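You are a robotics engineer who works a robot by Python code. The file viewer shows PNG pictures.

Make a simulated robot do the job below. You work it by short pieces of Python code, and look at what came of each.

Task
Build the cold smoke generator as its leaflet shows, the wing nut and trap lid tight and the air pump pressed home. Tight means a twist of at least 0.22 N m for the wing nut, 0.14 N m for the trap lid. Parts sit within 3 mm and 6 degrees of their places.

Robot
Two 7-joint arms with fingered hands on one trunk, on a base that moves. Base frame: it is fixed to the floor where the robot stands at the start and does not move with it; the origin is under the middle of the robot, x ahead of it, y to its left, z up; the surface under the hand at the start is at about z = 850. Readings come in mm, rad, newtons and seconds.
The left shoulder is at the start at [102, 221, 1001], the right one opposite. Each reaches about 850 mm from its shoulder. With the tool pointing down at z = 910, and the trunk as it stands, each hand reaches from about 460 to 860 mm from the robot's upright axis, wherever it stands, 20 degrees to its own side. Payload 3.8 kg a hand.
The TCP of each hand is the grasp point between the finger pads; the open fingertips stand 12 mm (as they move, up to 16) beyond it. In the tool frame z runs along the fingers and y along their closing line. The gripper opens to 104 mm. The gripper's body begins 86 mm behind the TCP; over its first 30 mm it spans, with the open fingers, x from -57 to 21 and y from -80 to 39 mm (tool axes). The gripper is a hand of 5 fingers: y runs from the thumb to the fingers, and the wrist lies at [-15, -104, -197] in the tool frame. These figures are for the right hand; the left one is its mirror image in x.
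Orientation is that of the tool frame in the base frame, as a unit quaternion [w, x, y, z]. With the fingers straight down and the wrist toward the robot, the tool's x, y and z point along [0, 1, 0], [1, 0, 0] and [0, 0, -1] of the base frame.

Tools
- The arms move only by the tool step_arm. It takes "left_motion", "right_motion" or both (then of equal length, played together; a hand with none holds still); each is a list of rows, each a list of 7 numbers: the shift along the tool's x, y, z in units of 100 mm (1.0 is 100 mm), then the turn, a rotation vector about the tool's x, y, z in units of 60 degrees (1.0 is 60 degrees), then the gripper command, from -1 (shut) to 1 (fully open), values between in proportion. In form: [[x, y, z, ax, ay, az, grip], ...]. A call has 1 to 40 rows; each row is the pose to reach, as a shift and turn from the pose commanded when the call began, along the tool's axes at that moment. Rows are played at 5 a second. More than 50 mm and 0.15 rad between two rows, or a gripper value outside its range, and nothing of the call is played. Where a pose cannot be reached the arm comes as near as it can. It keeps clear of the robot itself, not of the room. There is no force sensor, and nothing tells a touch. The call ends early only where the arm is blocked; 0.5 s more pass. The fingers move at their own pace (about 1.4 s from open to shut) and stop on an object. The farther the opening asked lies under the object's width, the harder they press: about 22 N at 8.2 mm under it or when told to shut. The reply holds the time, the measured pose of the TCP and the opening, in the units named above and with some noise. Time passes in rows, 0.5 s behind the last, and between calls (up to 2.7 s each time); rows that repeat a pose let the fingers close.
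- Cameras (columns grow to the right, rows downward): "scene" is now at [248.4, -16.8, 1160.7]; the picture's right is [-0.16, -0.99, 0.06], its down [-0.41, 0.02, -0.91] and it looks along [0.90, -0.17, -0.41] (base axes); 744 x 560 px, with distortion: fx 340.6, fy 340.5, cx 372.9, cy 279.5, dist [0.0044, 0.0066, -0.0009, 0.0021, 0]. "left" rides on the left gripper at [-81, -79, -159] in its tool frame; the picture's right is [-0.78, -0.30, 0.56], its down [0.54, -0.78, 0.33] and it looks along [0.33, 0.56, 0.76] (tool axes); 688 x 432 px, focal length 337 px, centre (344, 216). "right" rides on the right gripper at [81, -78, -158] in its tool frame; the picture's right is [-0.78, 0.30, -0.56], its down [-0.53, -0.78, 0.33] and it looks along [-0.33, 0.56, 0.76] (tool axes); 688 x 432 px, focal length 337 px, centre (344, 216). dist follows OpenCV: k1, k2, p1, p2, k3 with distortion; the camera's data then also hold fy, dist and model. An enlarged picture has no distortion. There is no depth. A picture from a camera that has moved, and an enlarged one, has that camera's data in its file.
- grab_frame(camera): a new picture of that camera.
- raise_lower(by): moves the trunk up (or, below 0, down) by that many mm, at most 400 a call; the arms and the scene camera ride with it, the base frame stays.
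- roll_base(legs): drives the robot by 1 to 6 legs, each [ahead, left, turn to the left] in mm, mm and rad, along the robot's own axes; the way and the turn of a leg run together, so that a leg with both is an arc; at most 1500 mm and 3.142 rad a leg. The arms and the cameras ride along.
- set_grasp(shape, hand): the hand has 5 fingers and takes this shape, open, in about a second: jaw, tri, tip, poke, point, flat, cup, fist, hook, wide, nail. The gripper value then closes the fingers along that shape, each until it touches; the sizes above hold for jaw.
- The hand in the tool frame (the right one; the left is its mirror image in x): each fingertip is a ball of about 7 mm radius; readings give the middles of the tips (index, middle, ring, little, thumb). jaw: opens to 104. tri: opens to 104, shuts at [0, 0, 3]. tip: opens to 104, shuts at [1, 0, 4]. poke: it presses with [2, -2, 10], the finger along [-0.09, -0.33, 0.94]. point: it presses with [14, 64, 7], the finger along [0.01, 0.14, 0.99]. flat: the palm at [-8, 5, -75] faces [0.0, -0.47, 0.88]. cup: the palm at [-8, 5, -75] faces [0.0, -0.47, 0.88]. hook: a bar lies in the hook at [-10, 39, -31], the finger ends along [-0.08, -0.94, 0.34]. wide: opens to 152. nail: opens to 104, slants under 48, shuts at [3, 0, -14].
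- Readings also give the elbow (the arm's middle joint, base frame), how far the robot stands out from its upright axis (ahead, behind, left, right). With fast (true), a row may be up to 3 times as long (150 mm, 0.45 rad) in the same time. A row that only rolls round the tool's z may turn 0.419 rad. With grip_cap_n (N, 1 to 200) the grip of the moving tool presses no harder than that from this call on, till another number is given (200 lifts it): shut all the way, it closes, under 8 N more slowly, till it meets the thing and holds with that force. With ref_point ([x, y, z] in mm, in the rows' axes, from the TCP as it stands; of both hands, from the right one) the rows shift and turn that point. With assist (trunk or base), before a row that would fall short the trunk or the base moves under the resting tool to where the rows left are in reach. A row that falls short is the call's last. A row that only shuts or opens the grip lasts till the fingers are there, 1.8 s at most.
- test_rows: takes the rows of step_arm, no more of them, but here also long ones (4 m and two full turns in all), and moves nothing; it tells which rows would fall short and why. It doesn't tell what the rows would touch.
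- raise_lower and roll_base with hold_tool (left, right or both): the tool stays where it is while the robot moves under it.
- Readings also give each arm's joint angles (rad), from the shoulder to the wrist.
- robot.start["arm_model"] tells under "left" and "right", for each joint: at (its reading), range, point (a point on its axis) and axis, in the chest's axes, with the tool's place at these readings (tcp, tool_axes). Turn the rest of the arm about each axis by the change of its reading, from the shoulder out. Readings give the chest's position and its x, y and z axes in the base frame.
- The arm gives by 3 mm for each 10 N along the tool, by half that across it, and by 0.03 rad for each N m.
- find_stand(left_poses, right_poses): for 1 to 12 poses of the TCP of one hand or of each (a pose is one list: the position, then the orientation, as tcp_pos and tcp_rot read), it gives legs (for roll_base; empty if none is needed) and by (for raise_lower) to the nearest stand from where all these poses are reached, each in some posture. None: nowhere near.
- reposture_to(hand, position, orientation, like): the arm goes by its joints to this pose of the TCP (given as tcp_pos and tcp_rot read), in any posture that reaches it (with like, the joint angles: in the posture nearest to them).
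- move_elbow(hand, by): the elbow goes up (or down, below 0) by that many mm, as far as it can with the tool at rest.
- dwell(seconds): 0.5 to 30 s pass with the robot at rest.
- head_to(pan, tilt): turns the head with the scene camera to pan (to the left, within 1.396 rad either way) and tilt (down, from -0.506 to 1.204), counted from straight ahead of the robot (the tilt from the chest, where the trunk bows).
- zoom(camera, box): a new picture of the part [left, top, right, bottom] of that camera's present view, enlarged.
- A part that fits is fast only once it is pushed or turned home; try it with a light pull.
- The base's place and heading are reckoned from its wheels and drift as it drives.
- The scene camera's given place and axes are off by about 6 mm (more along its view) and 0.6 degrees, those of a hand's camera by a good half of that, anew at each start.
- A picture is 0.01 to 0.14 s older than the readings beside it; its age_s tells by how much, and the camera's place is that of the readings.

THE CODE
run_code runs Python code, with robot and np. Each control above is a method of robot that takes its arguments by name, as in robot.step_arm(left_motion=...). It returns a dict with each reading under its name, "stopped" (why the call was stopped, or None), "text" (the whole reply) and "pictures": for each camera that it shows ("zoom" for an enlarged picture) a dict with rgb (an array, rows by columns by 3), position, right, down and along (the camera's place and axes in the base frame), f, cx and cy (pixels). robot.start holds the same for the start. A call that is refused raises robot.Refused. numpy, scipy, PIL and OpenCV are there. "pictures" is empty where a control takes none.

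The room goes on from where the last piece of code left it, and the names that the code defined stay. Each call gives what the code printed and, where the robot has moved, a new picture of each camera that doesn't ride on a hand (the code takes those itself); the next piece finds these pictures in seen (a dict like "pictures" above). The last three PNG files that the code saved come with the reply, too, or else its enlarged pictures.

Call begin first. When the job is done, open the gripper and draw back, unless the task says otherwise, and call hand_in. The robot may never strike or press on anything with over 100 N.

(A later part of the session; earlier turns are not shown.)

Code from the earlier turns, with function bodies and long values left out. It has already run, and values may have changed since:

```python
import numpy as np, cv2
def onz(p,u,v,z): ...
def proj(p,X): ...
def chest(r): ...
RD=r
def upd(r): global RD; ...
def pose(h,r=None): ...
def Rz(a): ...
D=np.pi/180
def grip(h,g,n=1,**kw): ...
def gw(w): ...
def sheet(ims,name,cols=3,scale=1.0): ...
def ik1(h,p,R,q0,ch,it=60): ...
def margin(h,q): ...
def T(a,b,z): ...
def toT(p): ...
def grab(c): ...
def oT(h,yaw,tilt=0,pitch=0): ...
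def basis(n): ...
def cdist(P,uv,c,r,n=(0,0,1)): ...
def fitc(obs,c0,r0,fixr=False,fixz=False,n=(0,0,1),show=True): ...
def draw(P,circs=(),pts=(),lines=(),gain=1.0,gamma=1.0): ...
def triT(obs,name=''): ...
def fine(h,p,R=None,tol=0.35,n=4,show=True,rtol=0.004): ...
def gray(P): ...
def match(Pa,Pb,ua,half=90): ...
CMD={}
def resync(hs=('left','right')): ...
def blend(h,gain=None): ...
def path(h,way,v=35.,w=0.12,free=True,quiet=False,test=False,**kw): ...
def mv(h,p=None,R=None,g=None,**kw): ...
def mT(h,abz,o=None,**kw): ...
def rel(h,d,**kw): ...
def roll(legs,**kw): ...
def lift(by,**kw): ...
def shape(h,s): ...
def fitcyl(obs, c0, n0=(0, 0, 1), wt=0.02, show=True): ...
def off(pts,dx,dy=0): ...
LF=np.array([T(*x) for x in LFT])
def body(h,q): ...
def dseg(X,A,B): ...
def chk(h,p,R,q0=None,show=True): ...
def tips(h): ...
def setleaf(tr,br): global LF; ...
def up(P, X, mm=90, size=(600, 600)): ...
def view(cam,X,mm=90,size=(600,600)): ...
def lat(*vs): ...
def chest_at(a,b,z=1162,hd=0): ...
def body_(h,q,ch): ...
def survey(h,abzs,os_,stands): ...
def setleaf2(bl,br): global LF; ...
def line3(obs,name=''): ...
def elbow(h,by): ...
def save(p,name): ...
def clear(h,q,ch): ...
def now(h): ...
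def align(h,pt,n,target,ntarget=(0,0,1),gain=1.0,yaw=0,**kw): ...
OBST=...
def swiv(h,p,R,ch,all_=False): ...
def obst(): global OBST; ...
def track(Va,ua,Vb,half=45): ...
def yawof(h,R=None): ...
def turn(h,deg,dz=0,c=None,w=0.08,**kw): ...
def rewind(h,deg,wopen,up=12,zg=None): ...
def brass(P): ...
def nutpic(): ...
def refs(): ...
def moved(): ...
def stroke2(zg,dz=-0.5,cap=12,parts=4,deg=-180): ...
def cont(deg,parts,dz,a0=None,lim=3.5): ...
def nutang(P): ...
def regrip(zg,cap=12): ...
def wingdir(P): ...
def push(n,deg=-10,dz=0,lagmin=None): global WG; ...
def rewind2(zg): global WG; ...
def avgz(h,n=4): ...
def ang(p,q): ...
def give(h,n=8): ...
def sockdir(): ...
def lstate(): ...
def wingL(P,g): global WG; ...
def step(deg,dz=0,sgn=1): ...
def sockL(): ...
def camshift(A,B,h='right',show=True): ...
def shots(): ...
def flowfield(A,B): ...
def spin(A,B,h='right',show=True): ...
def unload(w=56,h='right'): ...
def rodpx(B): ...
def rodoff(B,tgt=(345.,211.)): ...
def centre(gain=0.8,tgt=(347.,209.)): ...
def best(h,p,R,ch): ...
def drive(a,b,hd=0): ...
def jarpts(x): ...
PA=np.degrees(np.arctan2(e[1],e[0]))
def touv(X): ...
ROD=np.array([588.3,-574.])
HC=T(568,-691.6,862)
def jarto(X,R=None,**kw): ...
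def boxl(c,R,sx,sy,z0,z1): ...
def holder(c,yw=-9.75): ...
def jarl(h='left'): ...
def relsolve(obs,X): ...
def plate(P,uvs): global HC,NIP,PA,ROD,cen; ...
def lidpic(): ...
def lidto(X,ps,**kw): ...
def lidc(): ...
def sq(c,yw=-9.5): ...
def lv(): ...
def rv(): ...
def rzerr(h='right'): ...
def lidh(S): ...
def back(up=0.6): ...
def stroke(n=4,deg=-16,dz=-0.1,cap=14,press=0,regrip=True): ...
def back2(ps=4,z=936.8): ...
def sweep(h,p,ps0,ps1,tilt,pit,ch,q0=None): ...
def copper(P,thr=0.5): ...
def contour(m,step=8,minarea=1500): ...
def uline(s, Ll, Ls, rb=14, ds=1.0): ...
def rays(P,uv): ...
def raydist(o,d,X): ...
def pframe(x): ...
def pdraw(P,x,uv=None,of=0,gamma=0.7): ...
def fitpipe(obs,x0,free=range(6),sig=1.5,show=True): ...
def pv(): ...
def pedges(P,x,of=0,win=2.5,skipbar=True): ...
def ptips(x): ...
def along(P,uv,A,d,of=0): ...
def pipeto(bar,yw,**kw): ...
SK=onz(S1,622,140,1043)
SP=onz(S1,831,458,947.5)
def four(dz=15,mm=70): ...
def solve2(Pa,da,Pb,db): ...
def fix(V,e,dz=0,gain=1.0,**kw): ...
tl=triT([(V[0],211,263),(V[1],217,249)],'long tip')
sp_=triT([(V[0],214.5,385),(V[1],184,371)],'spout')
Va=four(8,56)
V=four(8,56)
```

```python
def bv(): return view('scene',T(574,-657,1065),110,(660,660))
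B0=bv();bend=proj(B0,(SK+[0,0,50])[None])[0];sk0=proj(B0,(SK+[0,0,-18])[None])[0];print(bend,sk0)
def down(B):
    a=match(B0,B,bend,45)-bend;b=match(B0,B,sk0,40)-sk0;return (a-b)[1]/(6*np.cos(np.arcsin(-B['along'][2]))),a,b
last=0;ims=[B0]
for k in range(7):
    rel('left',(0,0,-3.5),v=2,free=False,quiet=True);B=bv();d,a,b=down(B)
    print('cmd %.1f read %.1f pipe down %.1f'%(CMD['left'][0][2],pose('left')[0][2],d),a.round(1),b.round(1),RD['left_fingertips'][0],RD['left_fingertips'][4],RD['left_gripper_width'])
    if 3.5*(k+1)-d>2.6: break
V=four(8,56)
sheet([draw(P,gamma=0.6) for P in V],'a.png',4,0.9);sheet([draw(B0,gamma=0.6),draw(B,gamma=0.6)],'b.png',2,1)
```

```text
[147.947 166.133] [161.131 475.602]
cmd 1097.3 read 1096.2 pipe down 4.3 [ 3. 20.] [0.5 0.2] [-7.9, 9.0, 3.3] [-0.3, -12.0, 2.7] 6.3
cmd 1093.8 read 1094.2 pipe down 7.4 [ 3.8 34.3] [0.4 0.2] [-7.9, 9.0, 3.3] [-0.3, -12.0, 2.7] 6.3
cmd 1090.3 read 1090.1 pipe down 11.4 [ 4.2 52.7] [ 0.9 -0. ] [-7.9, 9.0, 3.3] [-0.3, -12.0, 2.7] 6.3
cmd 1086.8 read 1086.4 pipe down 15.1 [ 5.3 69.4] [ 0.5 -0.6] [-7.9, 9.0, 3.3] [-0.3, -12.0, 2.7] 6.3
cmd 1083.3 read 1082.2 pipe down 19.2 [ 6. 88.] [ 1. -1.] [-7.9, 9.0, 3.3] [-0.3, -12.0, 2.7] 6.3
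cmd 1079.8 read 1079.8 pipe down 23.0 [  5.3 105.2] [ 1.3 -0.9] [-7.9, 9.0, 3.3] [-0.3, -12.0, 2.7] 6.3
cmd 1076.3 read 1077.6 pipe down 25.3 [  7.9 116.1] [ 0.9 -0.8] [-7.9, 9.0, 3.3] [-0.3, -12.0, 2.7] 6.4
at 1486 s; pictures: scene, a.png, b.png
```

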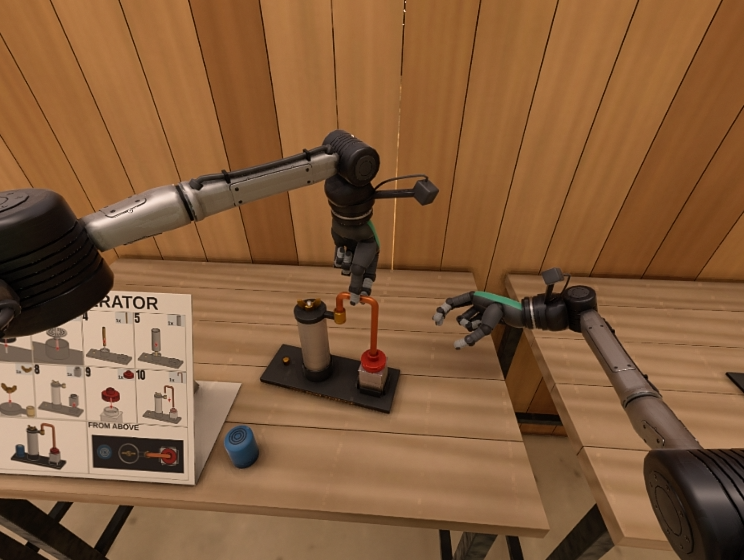

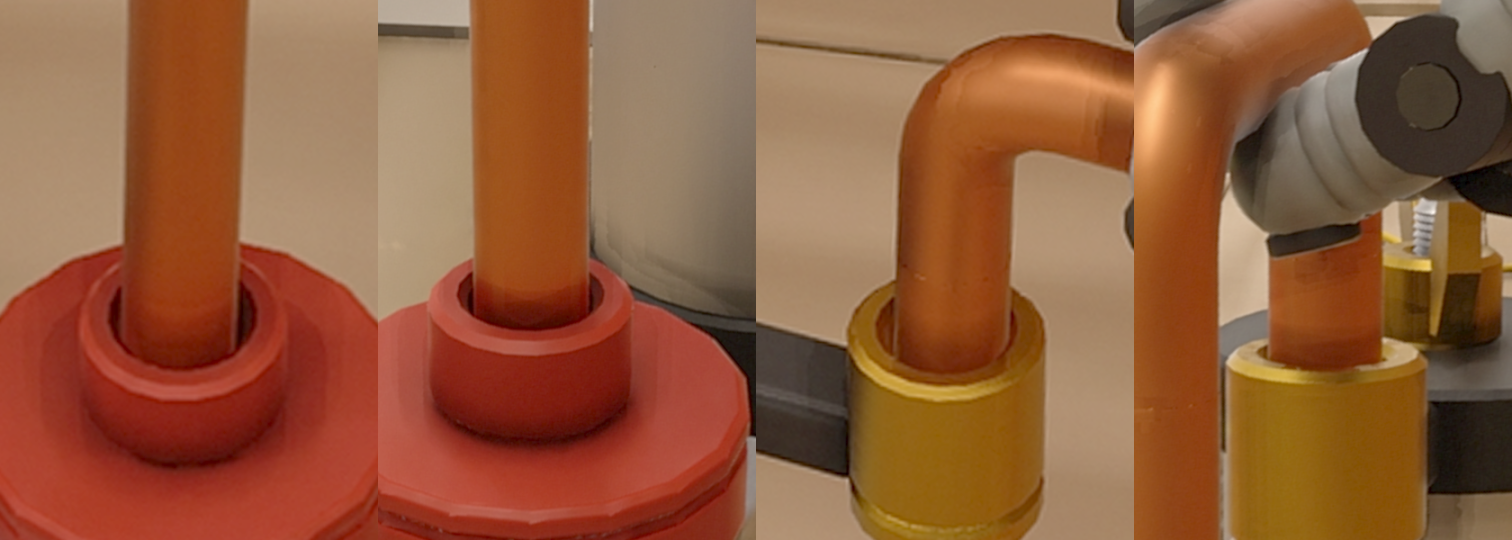

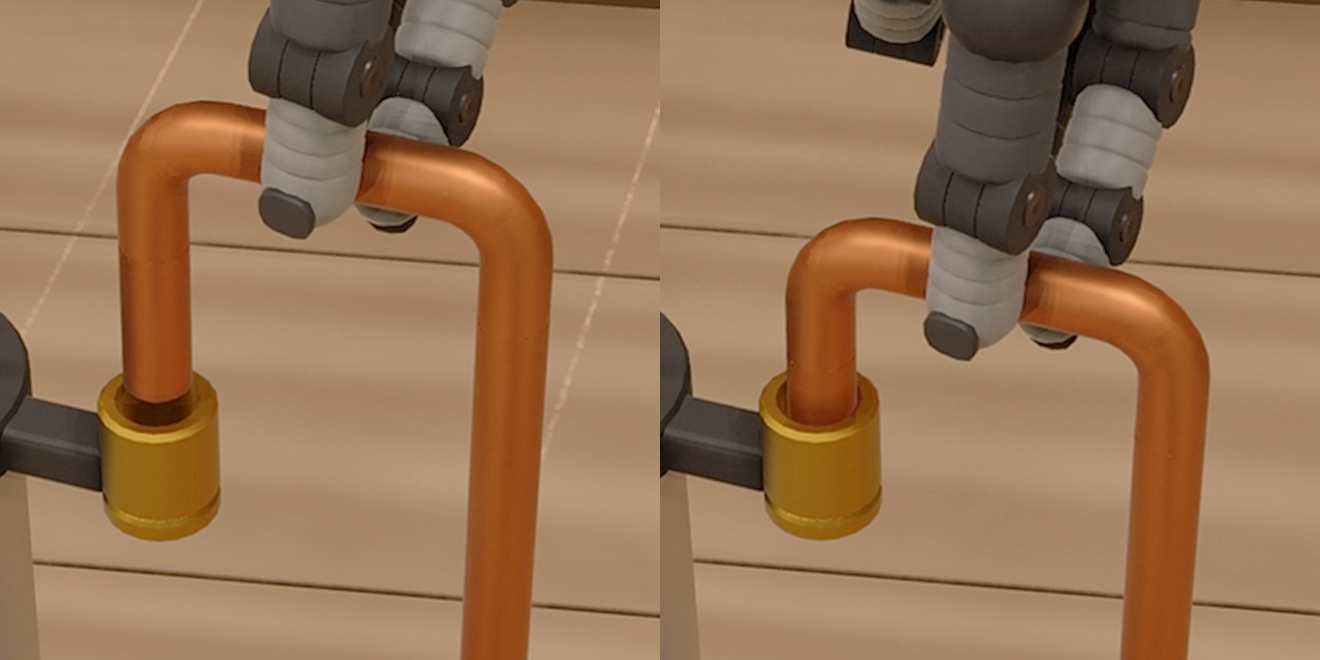

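```python
rel('left',(0,0,-2),v=1.5,free=False,quiet=True);B=bv();d,a,b=down(B);print('cmd %.1f read %.1f pipe down %.1f'%(CMD['left'][0][2],pose('left')[0][2],d),a.round(1),b.round(1))
if d<26.3:
    rel('left',(0,0,2.5),v=1.5,free=False,quiet=True);B=bv();print(down(B))
    grip('left',gw(16));grip('left',gw(44));B=bv();print(down(B))
    rel('left',(0,0,50),v=12);rel('left',(0,-10,100),v=25);now('left')
V=four(8,56);SV=view('scene',T(578,-630,980),280,(900,1000));RV=view('right',T(573,-660,1000),230,(700,1000))
sheet([draw(P,gamma=0.6) for P in V],'a.png',4,0.9);sheet([draw(SV,gamma=0.6),draw(RV,gamma=0.6)],'b.png',2,1)
```

```text
cmd 1074.3 read 1075.1 pipe down 25.9 [ 11.2 118.8] [ 0.9 -0.9]
(np.float64(25.323025748257958), array([  7.045, 116.097]), array([ 1.1  , -0.723]))
left w 15.2 [[-8.1, 15.5, 3.4], [8.2, 15.0, 3.7], [25.1, -6.9, -58.9], [36.0, -7.6, -63.3], [-0.3, -15.8, 3.2]] [750.2, -445.1, 1076.8]
left w 41.8 [[-8.2, 29.2, 3.7], [7.6, 29.2, 3.7], [25.4, -7.9, -56.6], [35.8, -8.0, -62.3], [-0.2, -30.5, 2.2]] [750.2, -445.0, 1076.8]
(np.float64(25.30463993223821), array([  6.658, 115.819]), array([ 1.137, -0.921]))
left T [ 573.6 -658.9 1125.8] err [-0.9 -2.2 -1. ] rerr [-2. -6. -1.] w 41.8 elb [ 344. -427. 1298.] q [ 1.64  0.41 -1.43  1.28  1.43 -1.65  0.68]
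left T [ 575.2 -667.2 1226.2] err [ 0.9  0.  -0.3] rerr [-3. -1.  1.] w 42.2 elb [ 348. -458. 1342.] q [ 1.8   0.31 -1.36  1.11  1.5  -1.8   0.62]
   clear ((196, 'elbow'), (70, 'tips', 'pipe'))
at 1493 s; pictures: scene, a.png, b.png
```

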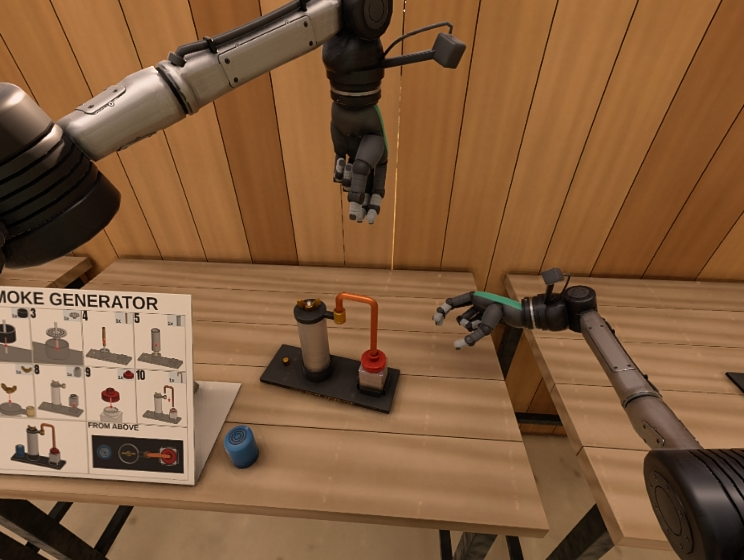

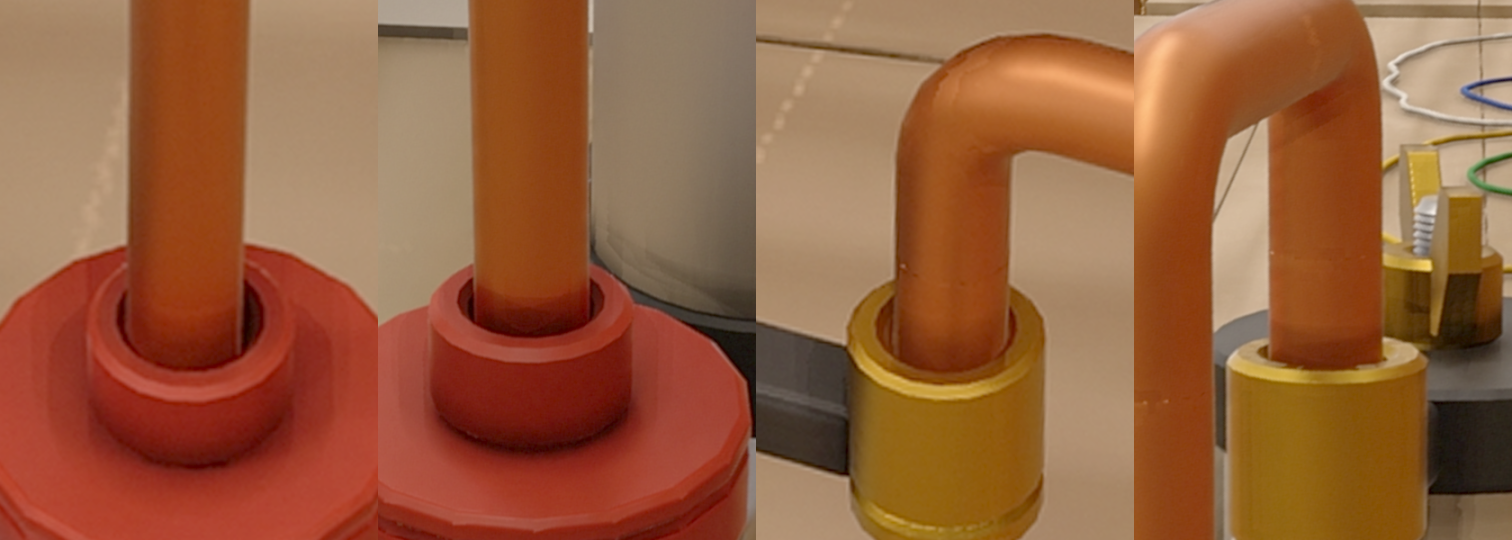

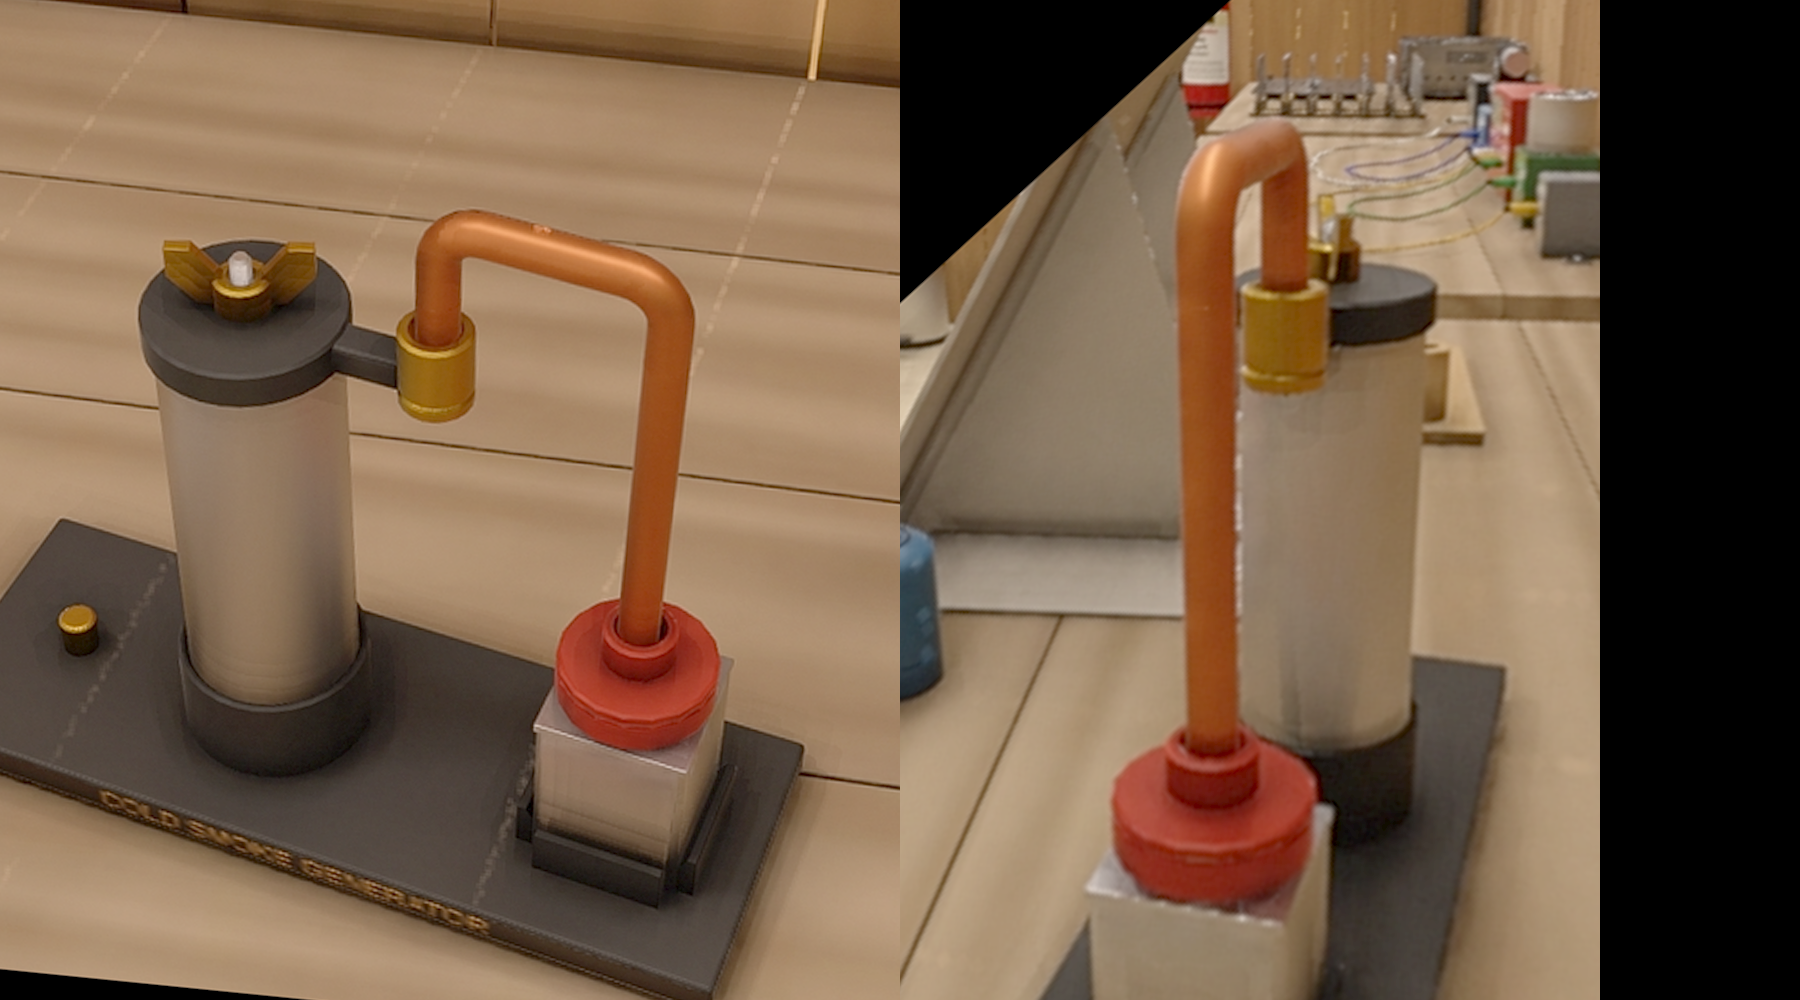

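```python
mT('right',(560,-860,1080),(25,45,0));mT('right',(520,-850,1180),(10,0,0));now('right')
PV=view('scene',T(410,-495,885),130,(800,800));NV=view('scene',NIP+[0,0,10],100,(800,800))
LV=view('scene',T(430,-430,990),330,(600,800))
sheet([draw(PV,gamma=0.6),draw(NV,gamma=0.6),draw(LV,gamma=0.7,lines=[(LF[1],LF[2])])],'a.png',3,0.8)
```

```text
right T [ 559.5 -861.5 1079.3] err [-0.5 -1.5 -0.7] rerr [-6.  4. -1.] w 55.3 elb [  236. -1085.  1073.] q [ 0.57  0.46 -0.17  1.62  1.31 -1.44  0.21]
right T [ 518.5 -849.1 1179.3] err [-1.5  0.9 -0.7] rerr [-0. -6. -3.] w 55.3 elb [  301. -1103.  1165.] q [ 1.03  0.57 -0.63  2.07  0.78 -1.87  0.73]
   clear ((382, 'cam'), (148, 'tips', 'pipe'))
at 1496 s; pictures: scene, a.png
```

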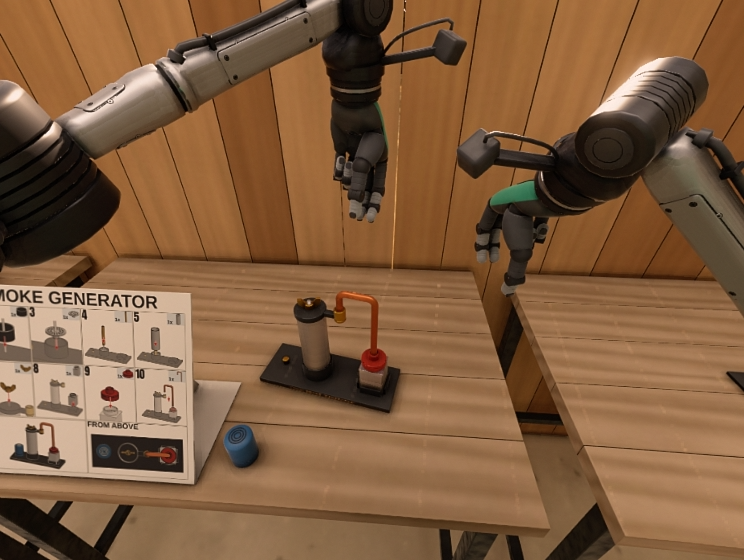

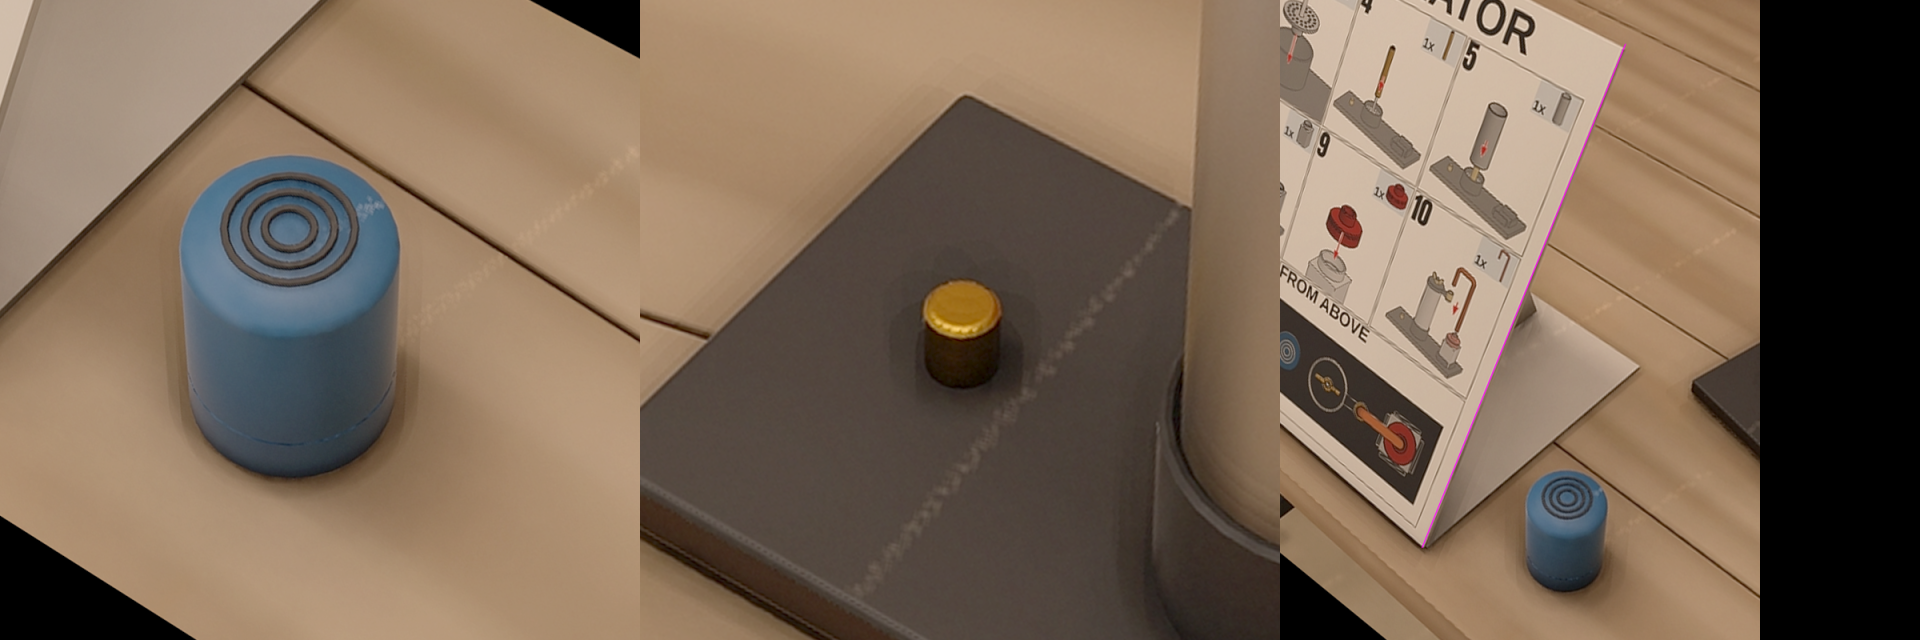

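```python
k=1/0.8
cb,rb_=fitc([(PV,[(x_*k,y_*k) for x_,y_ in [(192,410),(215,448),(255,472),(295,477),(340,466),(375,440),(393,408)]])],T(410,-490,850),22,fixz=True)
for z in (905,910,915,920): print(z,toT(onz(PV,291*k,227*k,z)).round(1))
print('nip base',toT(onz(NV,(962-640)*k,357*k,862)),[toT(onz(NV,(962-640)*k,305*k,z)).round(1) for z in (872,874,876)])
OBST['pipe']=((*toT(SP)[:2],930),(*toT(SP)[:2],1075),7);OBST['bar']=((*toT(SP)[:2],1077),(*toT(SK)[:2],1077),7)
OBST['nut']=((ROD[0]+3,ROD[1]-16,1048),(ROD[0]-3,ROD[1]+16,1048),6)
for k_ in ('pipe1','pipe2'): OBST.pop(k_,None)
pn=NIP+[0,0,62];pk=T(*toT(cb)[:2],898)
def rep(h,p,o,st):
    b=best(h,p,oT(h,*o),chest_at(*st));return None if b is None else (b[0][1],b[0][2],b[1])
for st in ((45,-745,1280,0),(45,-800,1250,0),(90,-680,1300,0)):
    for o in ((10,0,0),(20,0,0),(20,6,0),(30,6,0),(30,12,0)): print('L place',st,o,rep('left',pn,o,st))
for st in ((45,-745,1280,0),(90,-600,1280,0),(100,-560,1330,12),(100,-450,1330,20)):
    for o in ((165,0,0),(170,0,0),(180,0,0)): print('R place',st,o,rep('right',pn,o,st))
    for o in ((0,0,0),(20,0,0),(-20,0,0)): print('R pick',st,o,rep('right',pk,o,st))
for o in ((-10,0,0),(20,0,0),(50,0,0),(20,-20,0)): print('L pick',o,rep('left',pk,o,(45,-745,1280,0)))
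```

```text
circle T [ 410.24 -486.82  850.  ] dia 43.93 rms 0.10
905 [ 413.  -484.7  905. ]
910 [ 410.4 -487.   910. ]
915 [ 407.8 -489.3  915. ]
920 [ 405.3 -491.7  920. ]
nip base [ 600.44  -499.001  862.   ] [array([ 602.2, -498.1,  872. ]), array([ 600.5, -499. ,  874. ]), array([ 598.9, -499.8,  876. ])]
L place (45, -745, 1280, 0) (10, 0, 0) ((19, 'fore'), (13, 'palm', 'tube'), 9)
L place (45, -745, 1280, 0) (20, 0, 0) ((30, 'fore'), (-3, 'cam', 'bar'), -3)
L place (45, -745, 1280, 0) (20, 6, 0) ((20, 'fore'), (15, 'cam', 'bar'), 7)
L place (45, -745, 1280, 0) (30, 6, 0) ((32, 'fore'), (1, 'cam', 'bar'), 1)
L place (45, -745, 1280, 0) (30, 12, 0) ((24, 'wrist'), (15, 'tips', 'tube'), 9)
L place (45, -800, 1250, 0) (10, 0, 0) ((21, 'wrist'), (13, 'palm', 'tube'), 8)
L place (45, -800, 1250, 0) (20, 0, 0) ((37, 'fore'), (-3, 'cam', 'bar'), -3)
L place (45, -800, 1250, 0) (20, 6, 0) ((19, 'wrist'), (15, 'cam', 'bar'), 7)
L place (45, -800, 1250, 0) (30, 6, 0) ((39, 'fore'), (1, 'cam', 'bar'), 1)
L place (45, -800, 1250, 0) (30, 12, 0) ((20, 'wrist'), (15, 'tips', 'tube'), 9)
L place (90, -680, 1300, 0) (10, 0, 0) ((13, 'fore'), (13, 'palm', 'tube'), 10)
L place (90, -680, 1300, 0) (20, 0, 0) ((15, 'fore'), (-3, 'cam', 'bar'), -3)
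L place (90, -680, 1300, 0) (20, 6, 0) ((15, 'fore'), (15, 'cam', 'bar'), 9)
L place (90, -680, 1300, 0) (30, 6, 0) ((16, 'fore'), (1, 'cam', 'bar'), 1)
L place (90, -680, 1300, 0) (30, 12, 0) ((18, 'fore'), (15, 'tips', 'tube'), 11)
R place (45, -745, 1280, 0) (165, 0, 0) None
R place (45, -745, 1280, 0) (170, 0, 0) None
R place (45, -745, 1280, 0) (180, 0, 0) None
R pick (45, -745, 1280, 0) (0, 0, 0) None
R pick (45, -745, 1280, 0) (20, 0, 0) ((33, 'palm'), (97, 'palm', 'tube'), 33)
R pick (45, -745, 1280, 0) (-20, 0, 0) None
R place (90, -600, 1280, 0) (165, 0, 0) None
R place (90, -600, 1280, 0) (170, 0, 0) None
R place (90, -600, 1280, 0) (180, 0, 0) None
R pick (90, -600, 1280, 0) (0, 0, 0) ((39, 'palm'), (98, 'palm', 'tube'), 39)
R pick (90, -600, 1280, 0) (20, 0, 0) ((33, 'palm'), (97, 'palm', 'tube'), 33)
R pick (90, -600, 1280, 0) (-20, 0, 0) ((41, 'palm'), (103, 'palm', 'tube'), 41)
R place (100, -560, 1330, 12) (165, 0, 0) None
R place (100, -560, 1330, 12) (170, 0, 0) None
R place (100, -560, 1330, 12) (180, 0, 0) None
R pick (100, -560, 1330, 12) (0, 0, 0) ((39, 'palm'), (98, 'palm', 'tube'), 39)
R pick (100, -560, 1330, 12) (20, 0, 0) ((33, 'palm'), (97, 'palm', 'tube'), 33)
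R pick (100, -560, 1330, 12) (-20, 0, 0) ((41, 'palm'), (103, 'palm', 'tube'), 41)
R place (100, -450, 1330, 20) (165, 0, 0) ((109, 'palm'), (21, 'palm', 'tube'), 21)
R place (100, -450, 1330, 20) (170, 0, 0) ((108, 'palm'), (20, 'palm', 'tube'), 20)
R place (100, -450, 1330, 20) (180, 0, 0) ((106, 'palm'), (17, 'palm', 'tube'), 17)
R pick (100, -450, 1330, 20) (0, 0, 0) ((39, 'palm'), (98, 'palm', 'tube'), 39)
R pick (100, -450, 1330, 20) (20, 0, 0) ((33, 'palm'), (97, 'palm', 'tube'), 33)
R pick (100, -450, 1330, 20) (-20, 0, 0) ((41, 'palm'), (103, 'palm', 'tube'), 41)
L pick (-10, 0, 0) ((10, 'palm'), (111, 'palm', 'tube'), 10)
L pick (20, 0, 0) ((-1, 'palm'), (124, 'palm', 'tube'), -1)
L pick (50, 0, 0) ((-5, 'palm'), (113, 'cam', 'tube'), -5)
L pick (20, -20, 0) ((22, 'palm'), (105, 'palm', 'tube'), 22)
at 1496 s; pictures: none, as the robot has not moved
```

```python
rel('left',(0,60,70));rel('right',(0,0,90));elbow('right',60)
lift(50);now('left');now('right')
dx,dy,dt=drive(45,-450,0);roll([[0,dy,0]])
dx,dy,dt=drive(100,-450,0);roll([[dx,dy,0]])
dx,dy,dt=drive(100,-450,20);roll([[0,0,dt]]);now('left');now('right')
upd(robot.head_to(pan=-0.4,tilt=0.85))
print(toT(pose('left')[0]),toT(pose('right')[0]))
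S1=view('scene',T(570,-600,880),300,(1200,900))
save(draw(S1,gamma=0.55),'a.png')
```

```text
left T [ 575.  -606.7 1293.3] err [ 0.6  0.6 -3.2] rerr [-2. -2. -1.] w 42.2 elb [ 331. -438. 1376.] q [ 1.93  0.37 -1.35  1.    1.55 -1.91  0.47]
right T [ 518.3 -848.5 1267.2] err [-1.4  1.4 -2.7] rerr [ 3. -2.  0.] w 55.3 elb [  319. -1120.  1258.] q [ 1.43  0.64 -0.8   1.94  1.08 -1.86  0.83]
right elbow [  295. -1148.  1316.] [1.686, 0.782, -1.119, 1.937, 1.274, -1.656, 0.913] [-0.9  0.9 -2. ]
chest [  21.307 -744.118 1331.9  ] [0.9468, 0.3216, -0.0096] [-403.0, 54.0]
   clear ((250, 'elbow'), (235, 'tips', 'bar'))
   clear ((443, 'tips'), (270, 'tips', 'bar'))
robot T [  45.524 -443.172    0.327] [608.0, 391.0, 370.0, 448.0]
robot T [ 103.099 -447.642    0.328] [611.0, 380.0, 363.0, 454.0]
robot T [  96.684 -448.589    0.663] [608.0, 378.0, 363.0, 454.0]
   clear ((209, 'tips'), (486, 'tips', 'nut'))
   clear ((188, 'tips'), (181, 'elbow', 'bar'))
[ 551.839 -142.94  1345.3  ] [ 580.651 -390.033 1319.7  ]
at 1508 s; pictures: scene, a.png
```

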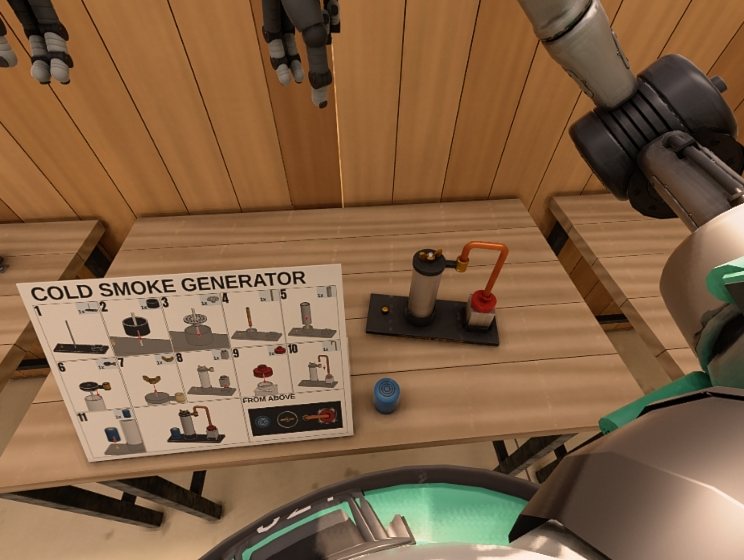

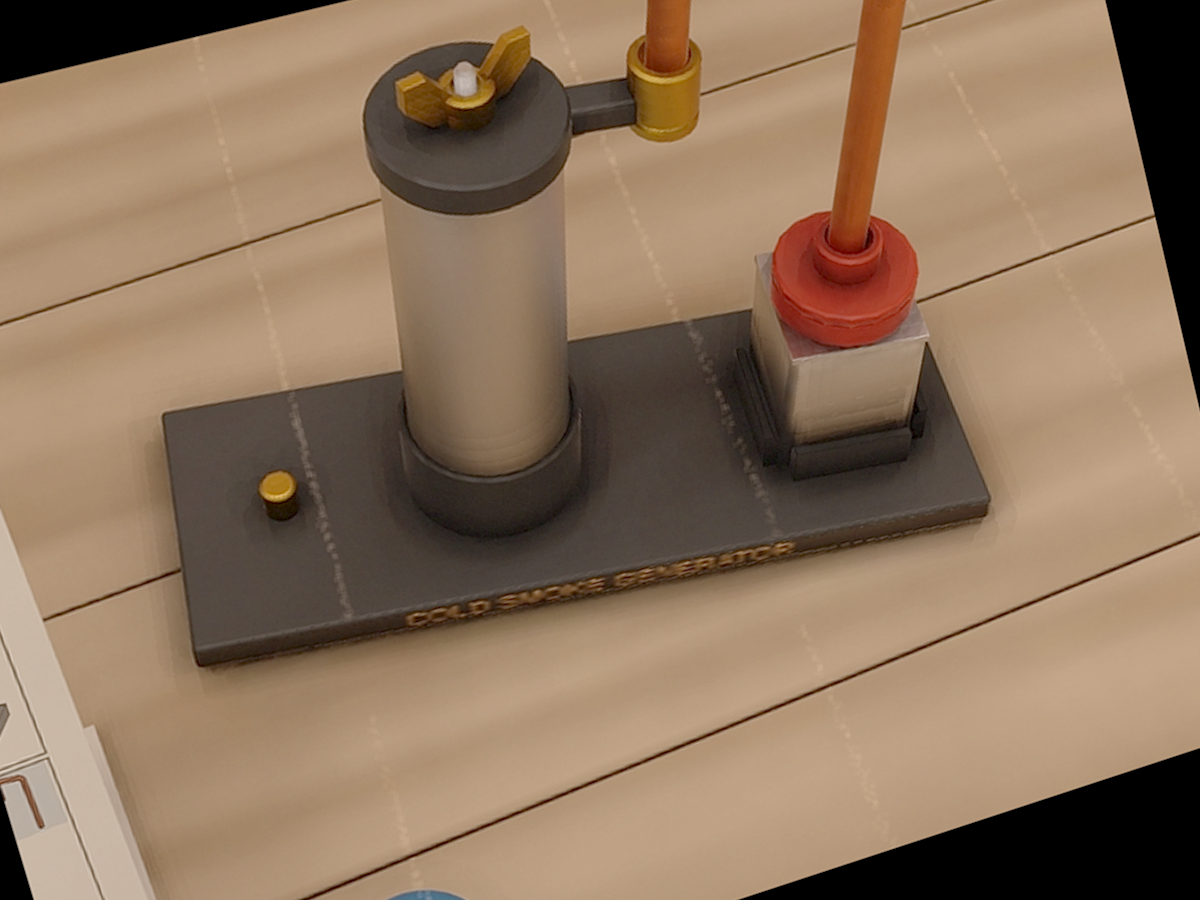

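```python
c1,c2,c3=[onz(S1,*uv,862) for uv in ((164,413),(196,650),(990,497))];u4=proj(S1,(c1+c3-c2)[None])[0]
plate(S1,((164,413),(196,650),(990,497),tuple(u4)))
print('nipple',toT(onz(S1,278,485,874)),'rod',toT(onz(S1,464,67,1049.5)))
S=grab('scene');bl=onz(S,88,461,853);br=onz(S,353,436,853);print(toT(bl),toT(br),toT(onz(S,341,264,1130)));setleaf(toT(onz(S,341,264,1130))[:2],toT(br)[:2])
u=T(np.cos(PA*D),np.sin(PA*D),0);SK=T(*ROD,1043)+57*u;SP=HC+[0,0,90]
OBST['jar']=((*toT(SP)[:2],862),(*toT(SP)[:2],925),32);OBST['pipe']=((*toT(SP)[:2],930),(*toT(SP)[:2],1075),7);OBST['bar']=((*toT(SP)[:2],1077),(*toT(SK)[:2],1077),7);OBST['nut']=((ROD[0]+3,ROD[1]-16,1048),(ROD[0]-3,ROD[1]+16,1048),6)
PV=view('scene',T(410,-487,885),110,(700,700));save(draw(PV,gamma=0.6,circs=[(T(410.3,-486.9,850),22),(T(410.3,-486.9,910),14)]),'a.png')
q=np.array(RD['right_joint angles'])
way=[((500,-520,1250),20),((420,-520,1120),15),((410,-495,1000),15),((410,-487,895),15),((410,-500,1000),15),((430,-520,1150),30),((520,-500,1230),90),((600,-490,1200),165),((600,-495,1050),168),((600,-499,925),168)]
for p,ps in way:
    q,ok=ik1('right',T(*p),oT('right',ps),q,chest(RD),60);print(p,ps,ok,q.round(2),margin('right',q).min().round(2),clear('right',q,chest(RD)))
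```

```text
plate [ 584.2 -595.   862. ] dir -98.80 size 268.7 98.2 rod [ 588.5 -566.7] holder [ 570.3 -684.7  862. ] nip [ 599.5 -496.1  862. ]
nipple [ 600.317 -496.717  874.   ] rod [ 587.952 -567.46  1049.5  ]
[336.591  -3.489 853.   ] [ 354.221 -425.324  853.   ] [ 490.754 -419.822 1130.   ]
(500, -520, 1250) 20 True [ 1.02  1.18 -0.52  2.48  1.25 -1.78  1.04] 0.04 ((143, 'tips'), (194, 'tips', 'bar'))
(420, -520, 1120) 15 False [ 0.66  0.88 -0.64  2.5   0.85 -2.    1.16] 0.01 ((53, 'tips'), (120, 'tips', 'nut'))
(410, -495, 1000) 15 False [-0.02  0.73 -0.67  2.5   0.01 -1.69  1.01] 0.01 ((25, 'palm'), (90, 'palm', 'tube'))
(410, -487, 895) 15 True [-0.22  0.82 -0.74  2.35 -0.21 -1.29  1.17] 0.16 ((40, 'palm'), (97, 'palm', 'tube'))
(410, -500, 1000) 15 False [-0.25  0.44 -0.47  2.5  -0.16 -1.66  0.68] 0.01 ((29, 'palm'), (86, 'palm', 'tube'))
(430, -520, 1150) 30 False [ 0.44  0.77 -0.22  2.5   0.97 -2.    0.71] 0.01 ((62, 'tips'), (134, 'tips', 'nut'))
(520, -500, 1230) 90 True [ 0.69  0.75 -0.12  2.09  1.54 -1.86 -0.33] 0.15 ((104, 'tips'), (146, 'elbow', 'bar'))
(600, -490, 1200) 165 True [ 1.58  0.71 -1.37  1.23  2.14 -1.99 -1.82] 0.01 ((111, 'tips'), (149, 'tips', 'nut'))
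(600, -495, 1050) 168 True [ 1.36  0.71 -1.46  1.21  1.99 -1.8  -2.05] 0.21 ((66, 'palm'), (43, 'tips', 'tube'))
(600, -499, 925) 168 True [ 1.18  0.59 -1.52  0.97  1.91 -1.64 -2.25] 0.37 ((112, 'palm'), (18, 'palm', 'tube'))
at 1508 s; pictures: a.png
```

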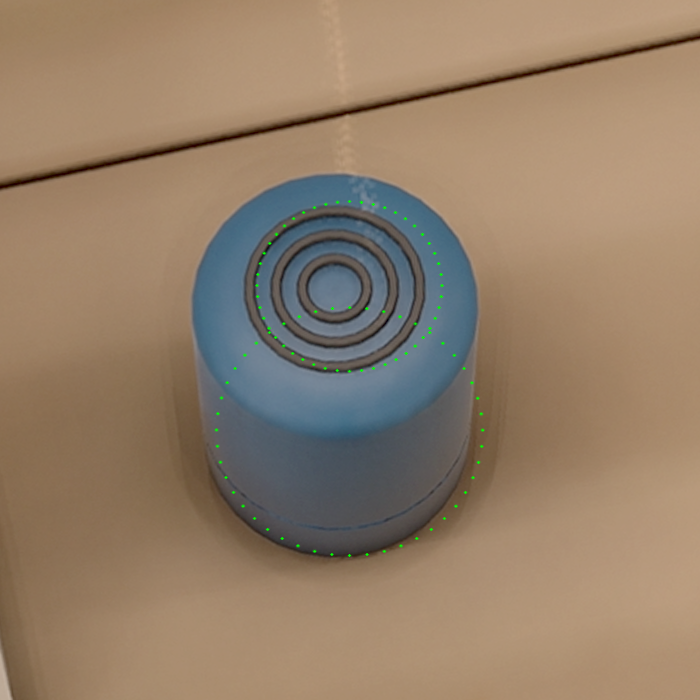

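```python
import inspect
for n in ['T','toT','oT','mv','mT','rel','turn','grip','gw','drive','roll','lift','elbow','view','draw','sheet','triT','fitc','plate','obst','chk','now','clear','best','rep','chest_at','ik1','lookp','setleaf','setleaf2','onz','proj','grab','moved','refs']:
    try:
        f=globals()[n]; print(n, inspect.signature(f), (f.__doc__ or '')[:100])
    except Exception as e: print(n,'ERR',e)
P=grab('scene'); save if False else None
from PIL import Image
Image.fromarray(P['rgb']).resize((1488,1120)).save('s0.png')
print(now('right'),now('left'))
print(OBST)
```

```text
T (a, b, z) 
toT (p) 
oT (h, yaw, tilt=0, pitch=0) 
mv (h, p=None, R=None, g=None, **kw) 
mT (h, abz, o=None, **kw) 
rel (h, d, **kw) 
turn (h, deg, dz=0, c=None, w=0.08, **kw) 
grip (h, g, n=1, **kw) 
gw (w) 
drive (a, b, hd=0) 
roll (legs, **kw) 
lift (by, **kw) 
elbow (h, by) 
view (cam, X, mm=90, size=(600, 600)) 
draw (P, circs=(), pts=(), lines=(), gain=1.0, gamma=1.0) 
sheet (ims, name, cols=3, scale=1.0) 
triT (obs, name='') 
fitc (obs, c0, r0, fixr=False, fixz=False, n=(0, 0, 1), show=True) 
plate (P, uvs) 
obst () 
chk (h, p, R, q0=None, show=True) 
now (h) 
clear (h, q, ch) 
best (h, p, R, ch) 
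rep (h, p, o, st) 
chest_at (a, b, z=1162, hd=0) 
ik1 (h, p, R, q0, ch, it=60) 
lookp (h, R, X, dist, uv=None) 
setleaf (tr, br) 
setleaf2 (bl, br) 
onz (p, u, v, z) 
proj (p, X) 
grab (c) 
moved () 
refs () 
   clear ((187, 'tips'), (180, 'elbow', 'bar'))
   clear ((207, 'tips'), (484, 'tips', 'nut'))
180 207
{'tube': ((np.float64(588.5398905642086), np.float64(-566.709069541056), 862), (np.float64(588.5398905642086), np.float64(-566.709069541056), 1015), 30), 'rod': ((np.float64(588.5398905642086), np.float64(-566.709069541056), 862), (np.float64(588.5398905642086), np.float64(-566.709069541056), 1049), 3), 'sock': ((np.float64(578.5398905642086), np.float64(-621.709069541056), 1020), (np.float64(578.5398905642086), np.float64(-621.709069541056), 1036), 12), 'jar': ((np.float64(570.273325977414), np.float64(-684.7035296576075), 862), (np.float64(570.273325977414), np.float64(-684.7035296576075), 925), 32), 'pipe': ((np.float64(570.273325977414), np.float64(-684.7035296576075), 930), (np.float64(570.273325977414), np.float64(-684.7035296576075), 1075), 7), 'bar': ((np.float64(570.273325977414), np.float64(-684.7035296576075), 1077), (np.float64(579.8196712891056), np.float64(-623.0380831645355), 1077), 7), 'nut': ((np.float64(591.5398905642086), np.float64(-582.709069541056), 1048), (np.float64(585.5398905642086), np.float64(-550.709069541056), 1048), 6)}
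at 1508 s; pictures: s0.png
```

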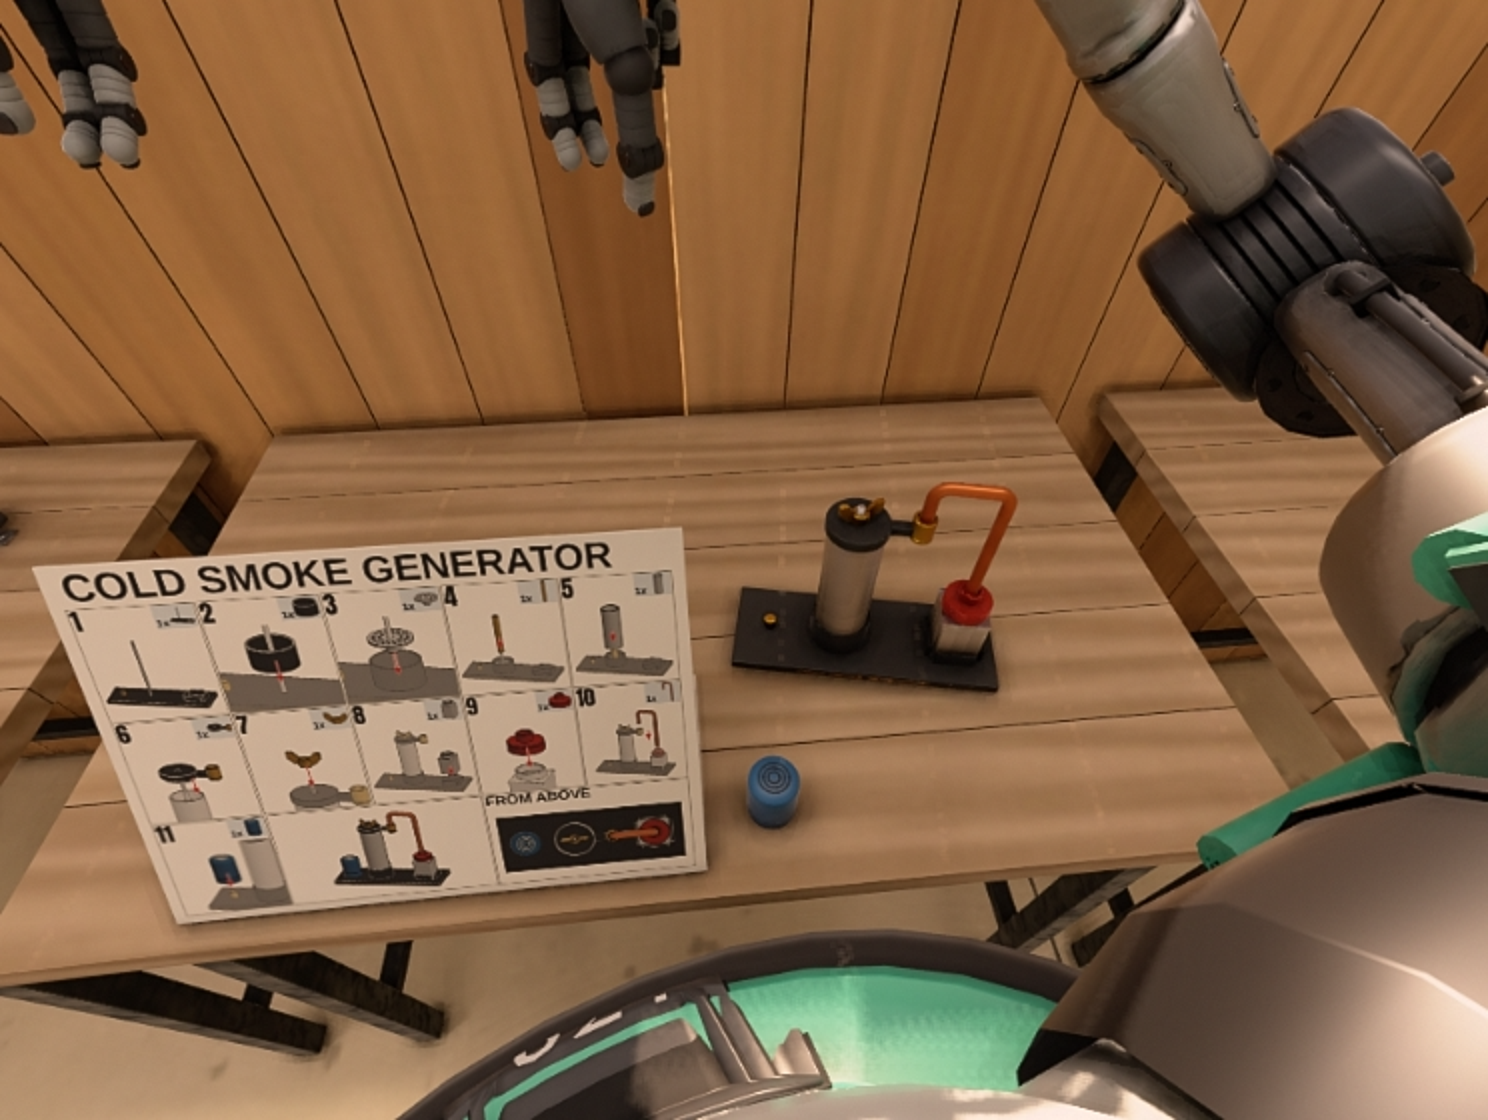

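```python
z=robot.zoom(camera='scene',box=[70,385,360,470]); Image.fromarray(z['pictures']['zoom']['rgb']).save('z.png')
```

```text
at 1508 s; pictures: z.png
```

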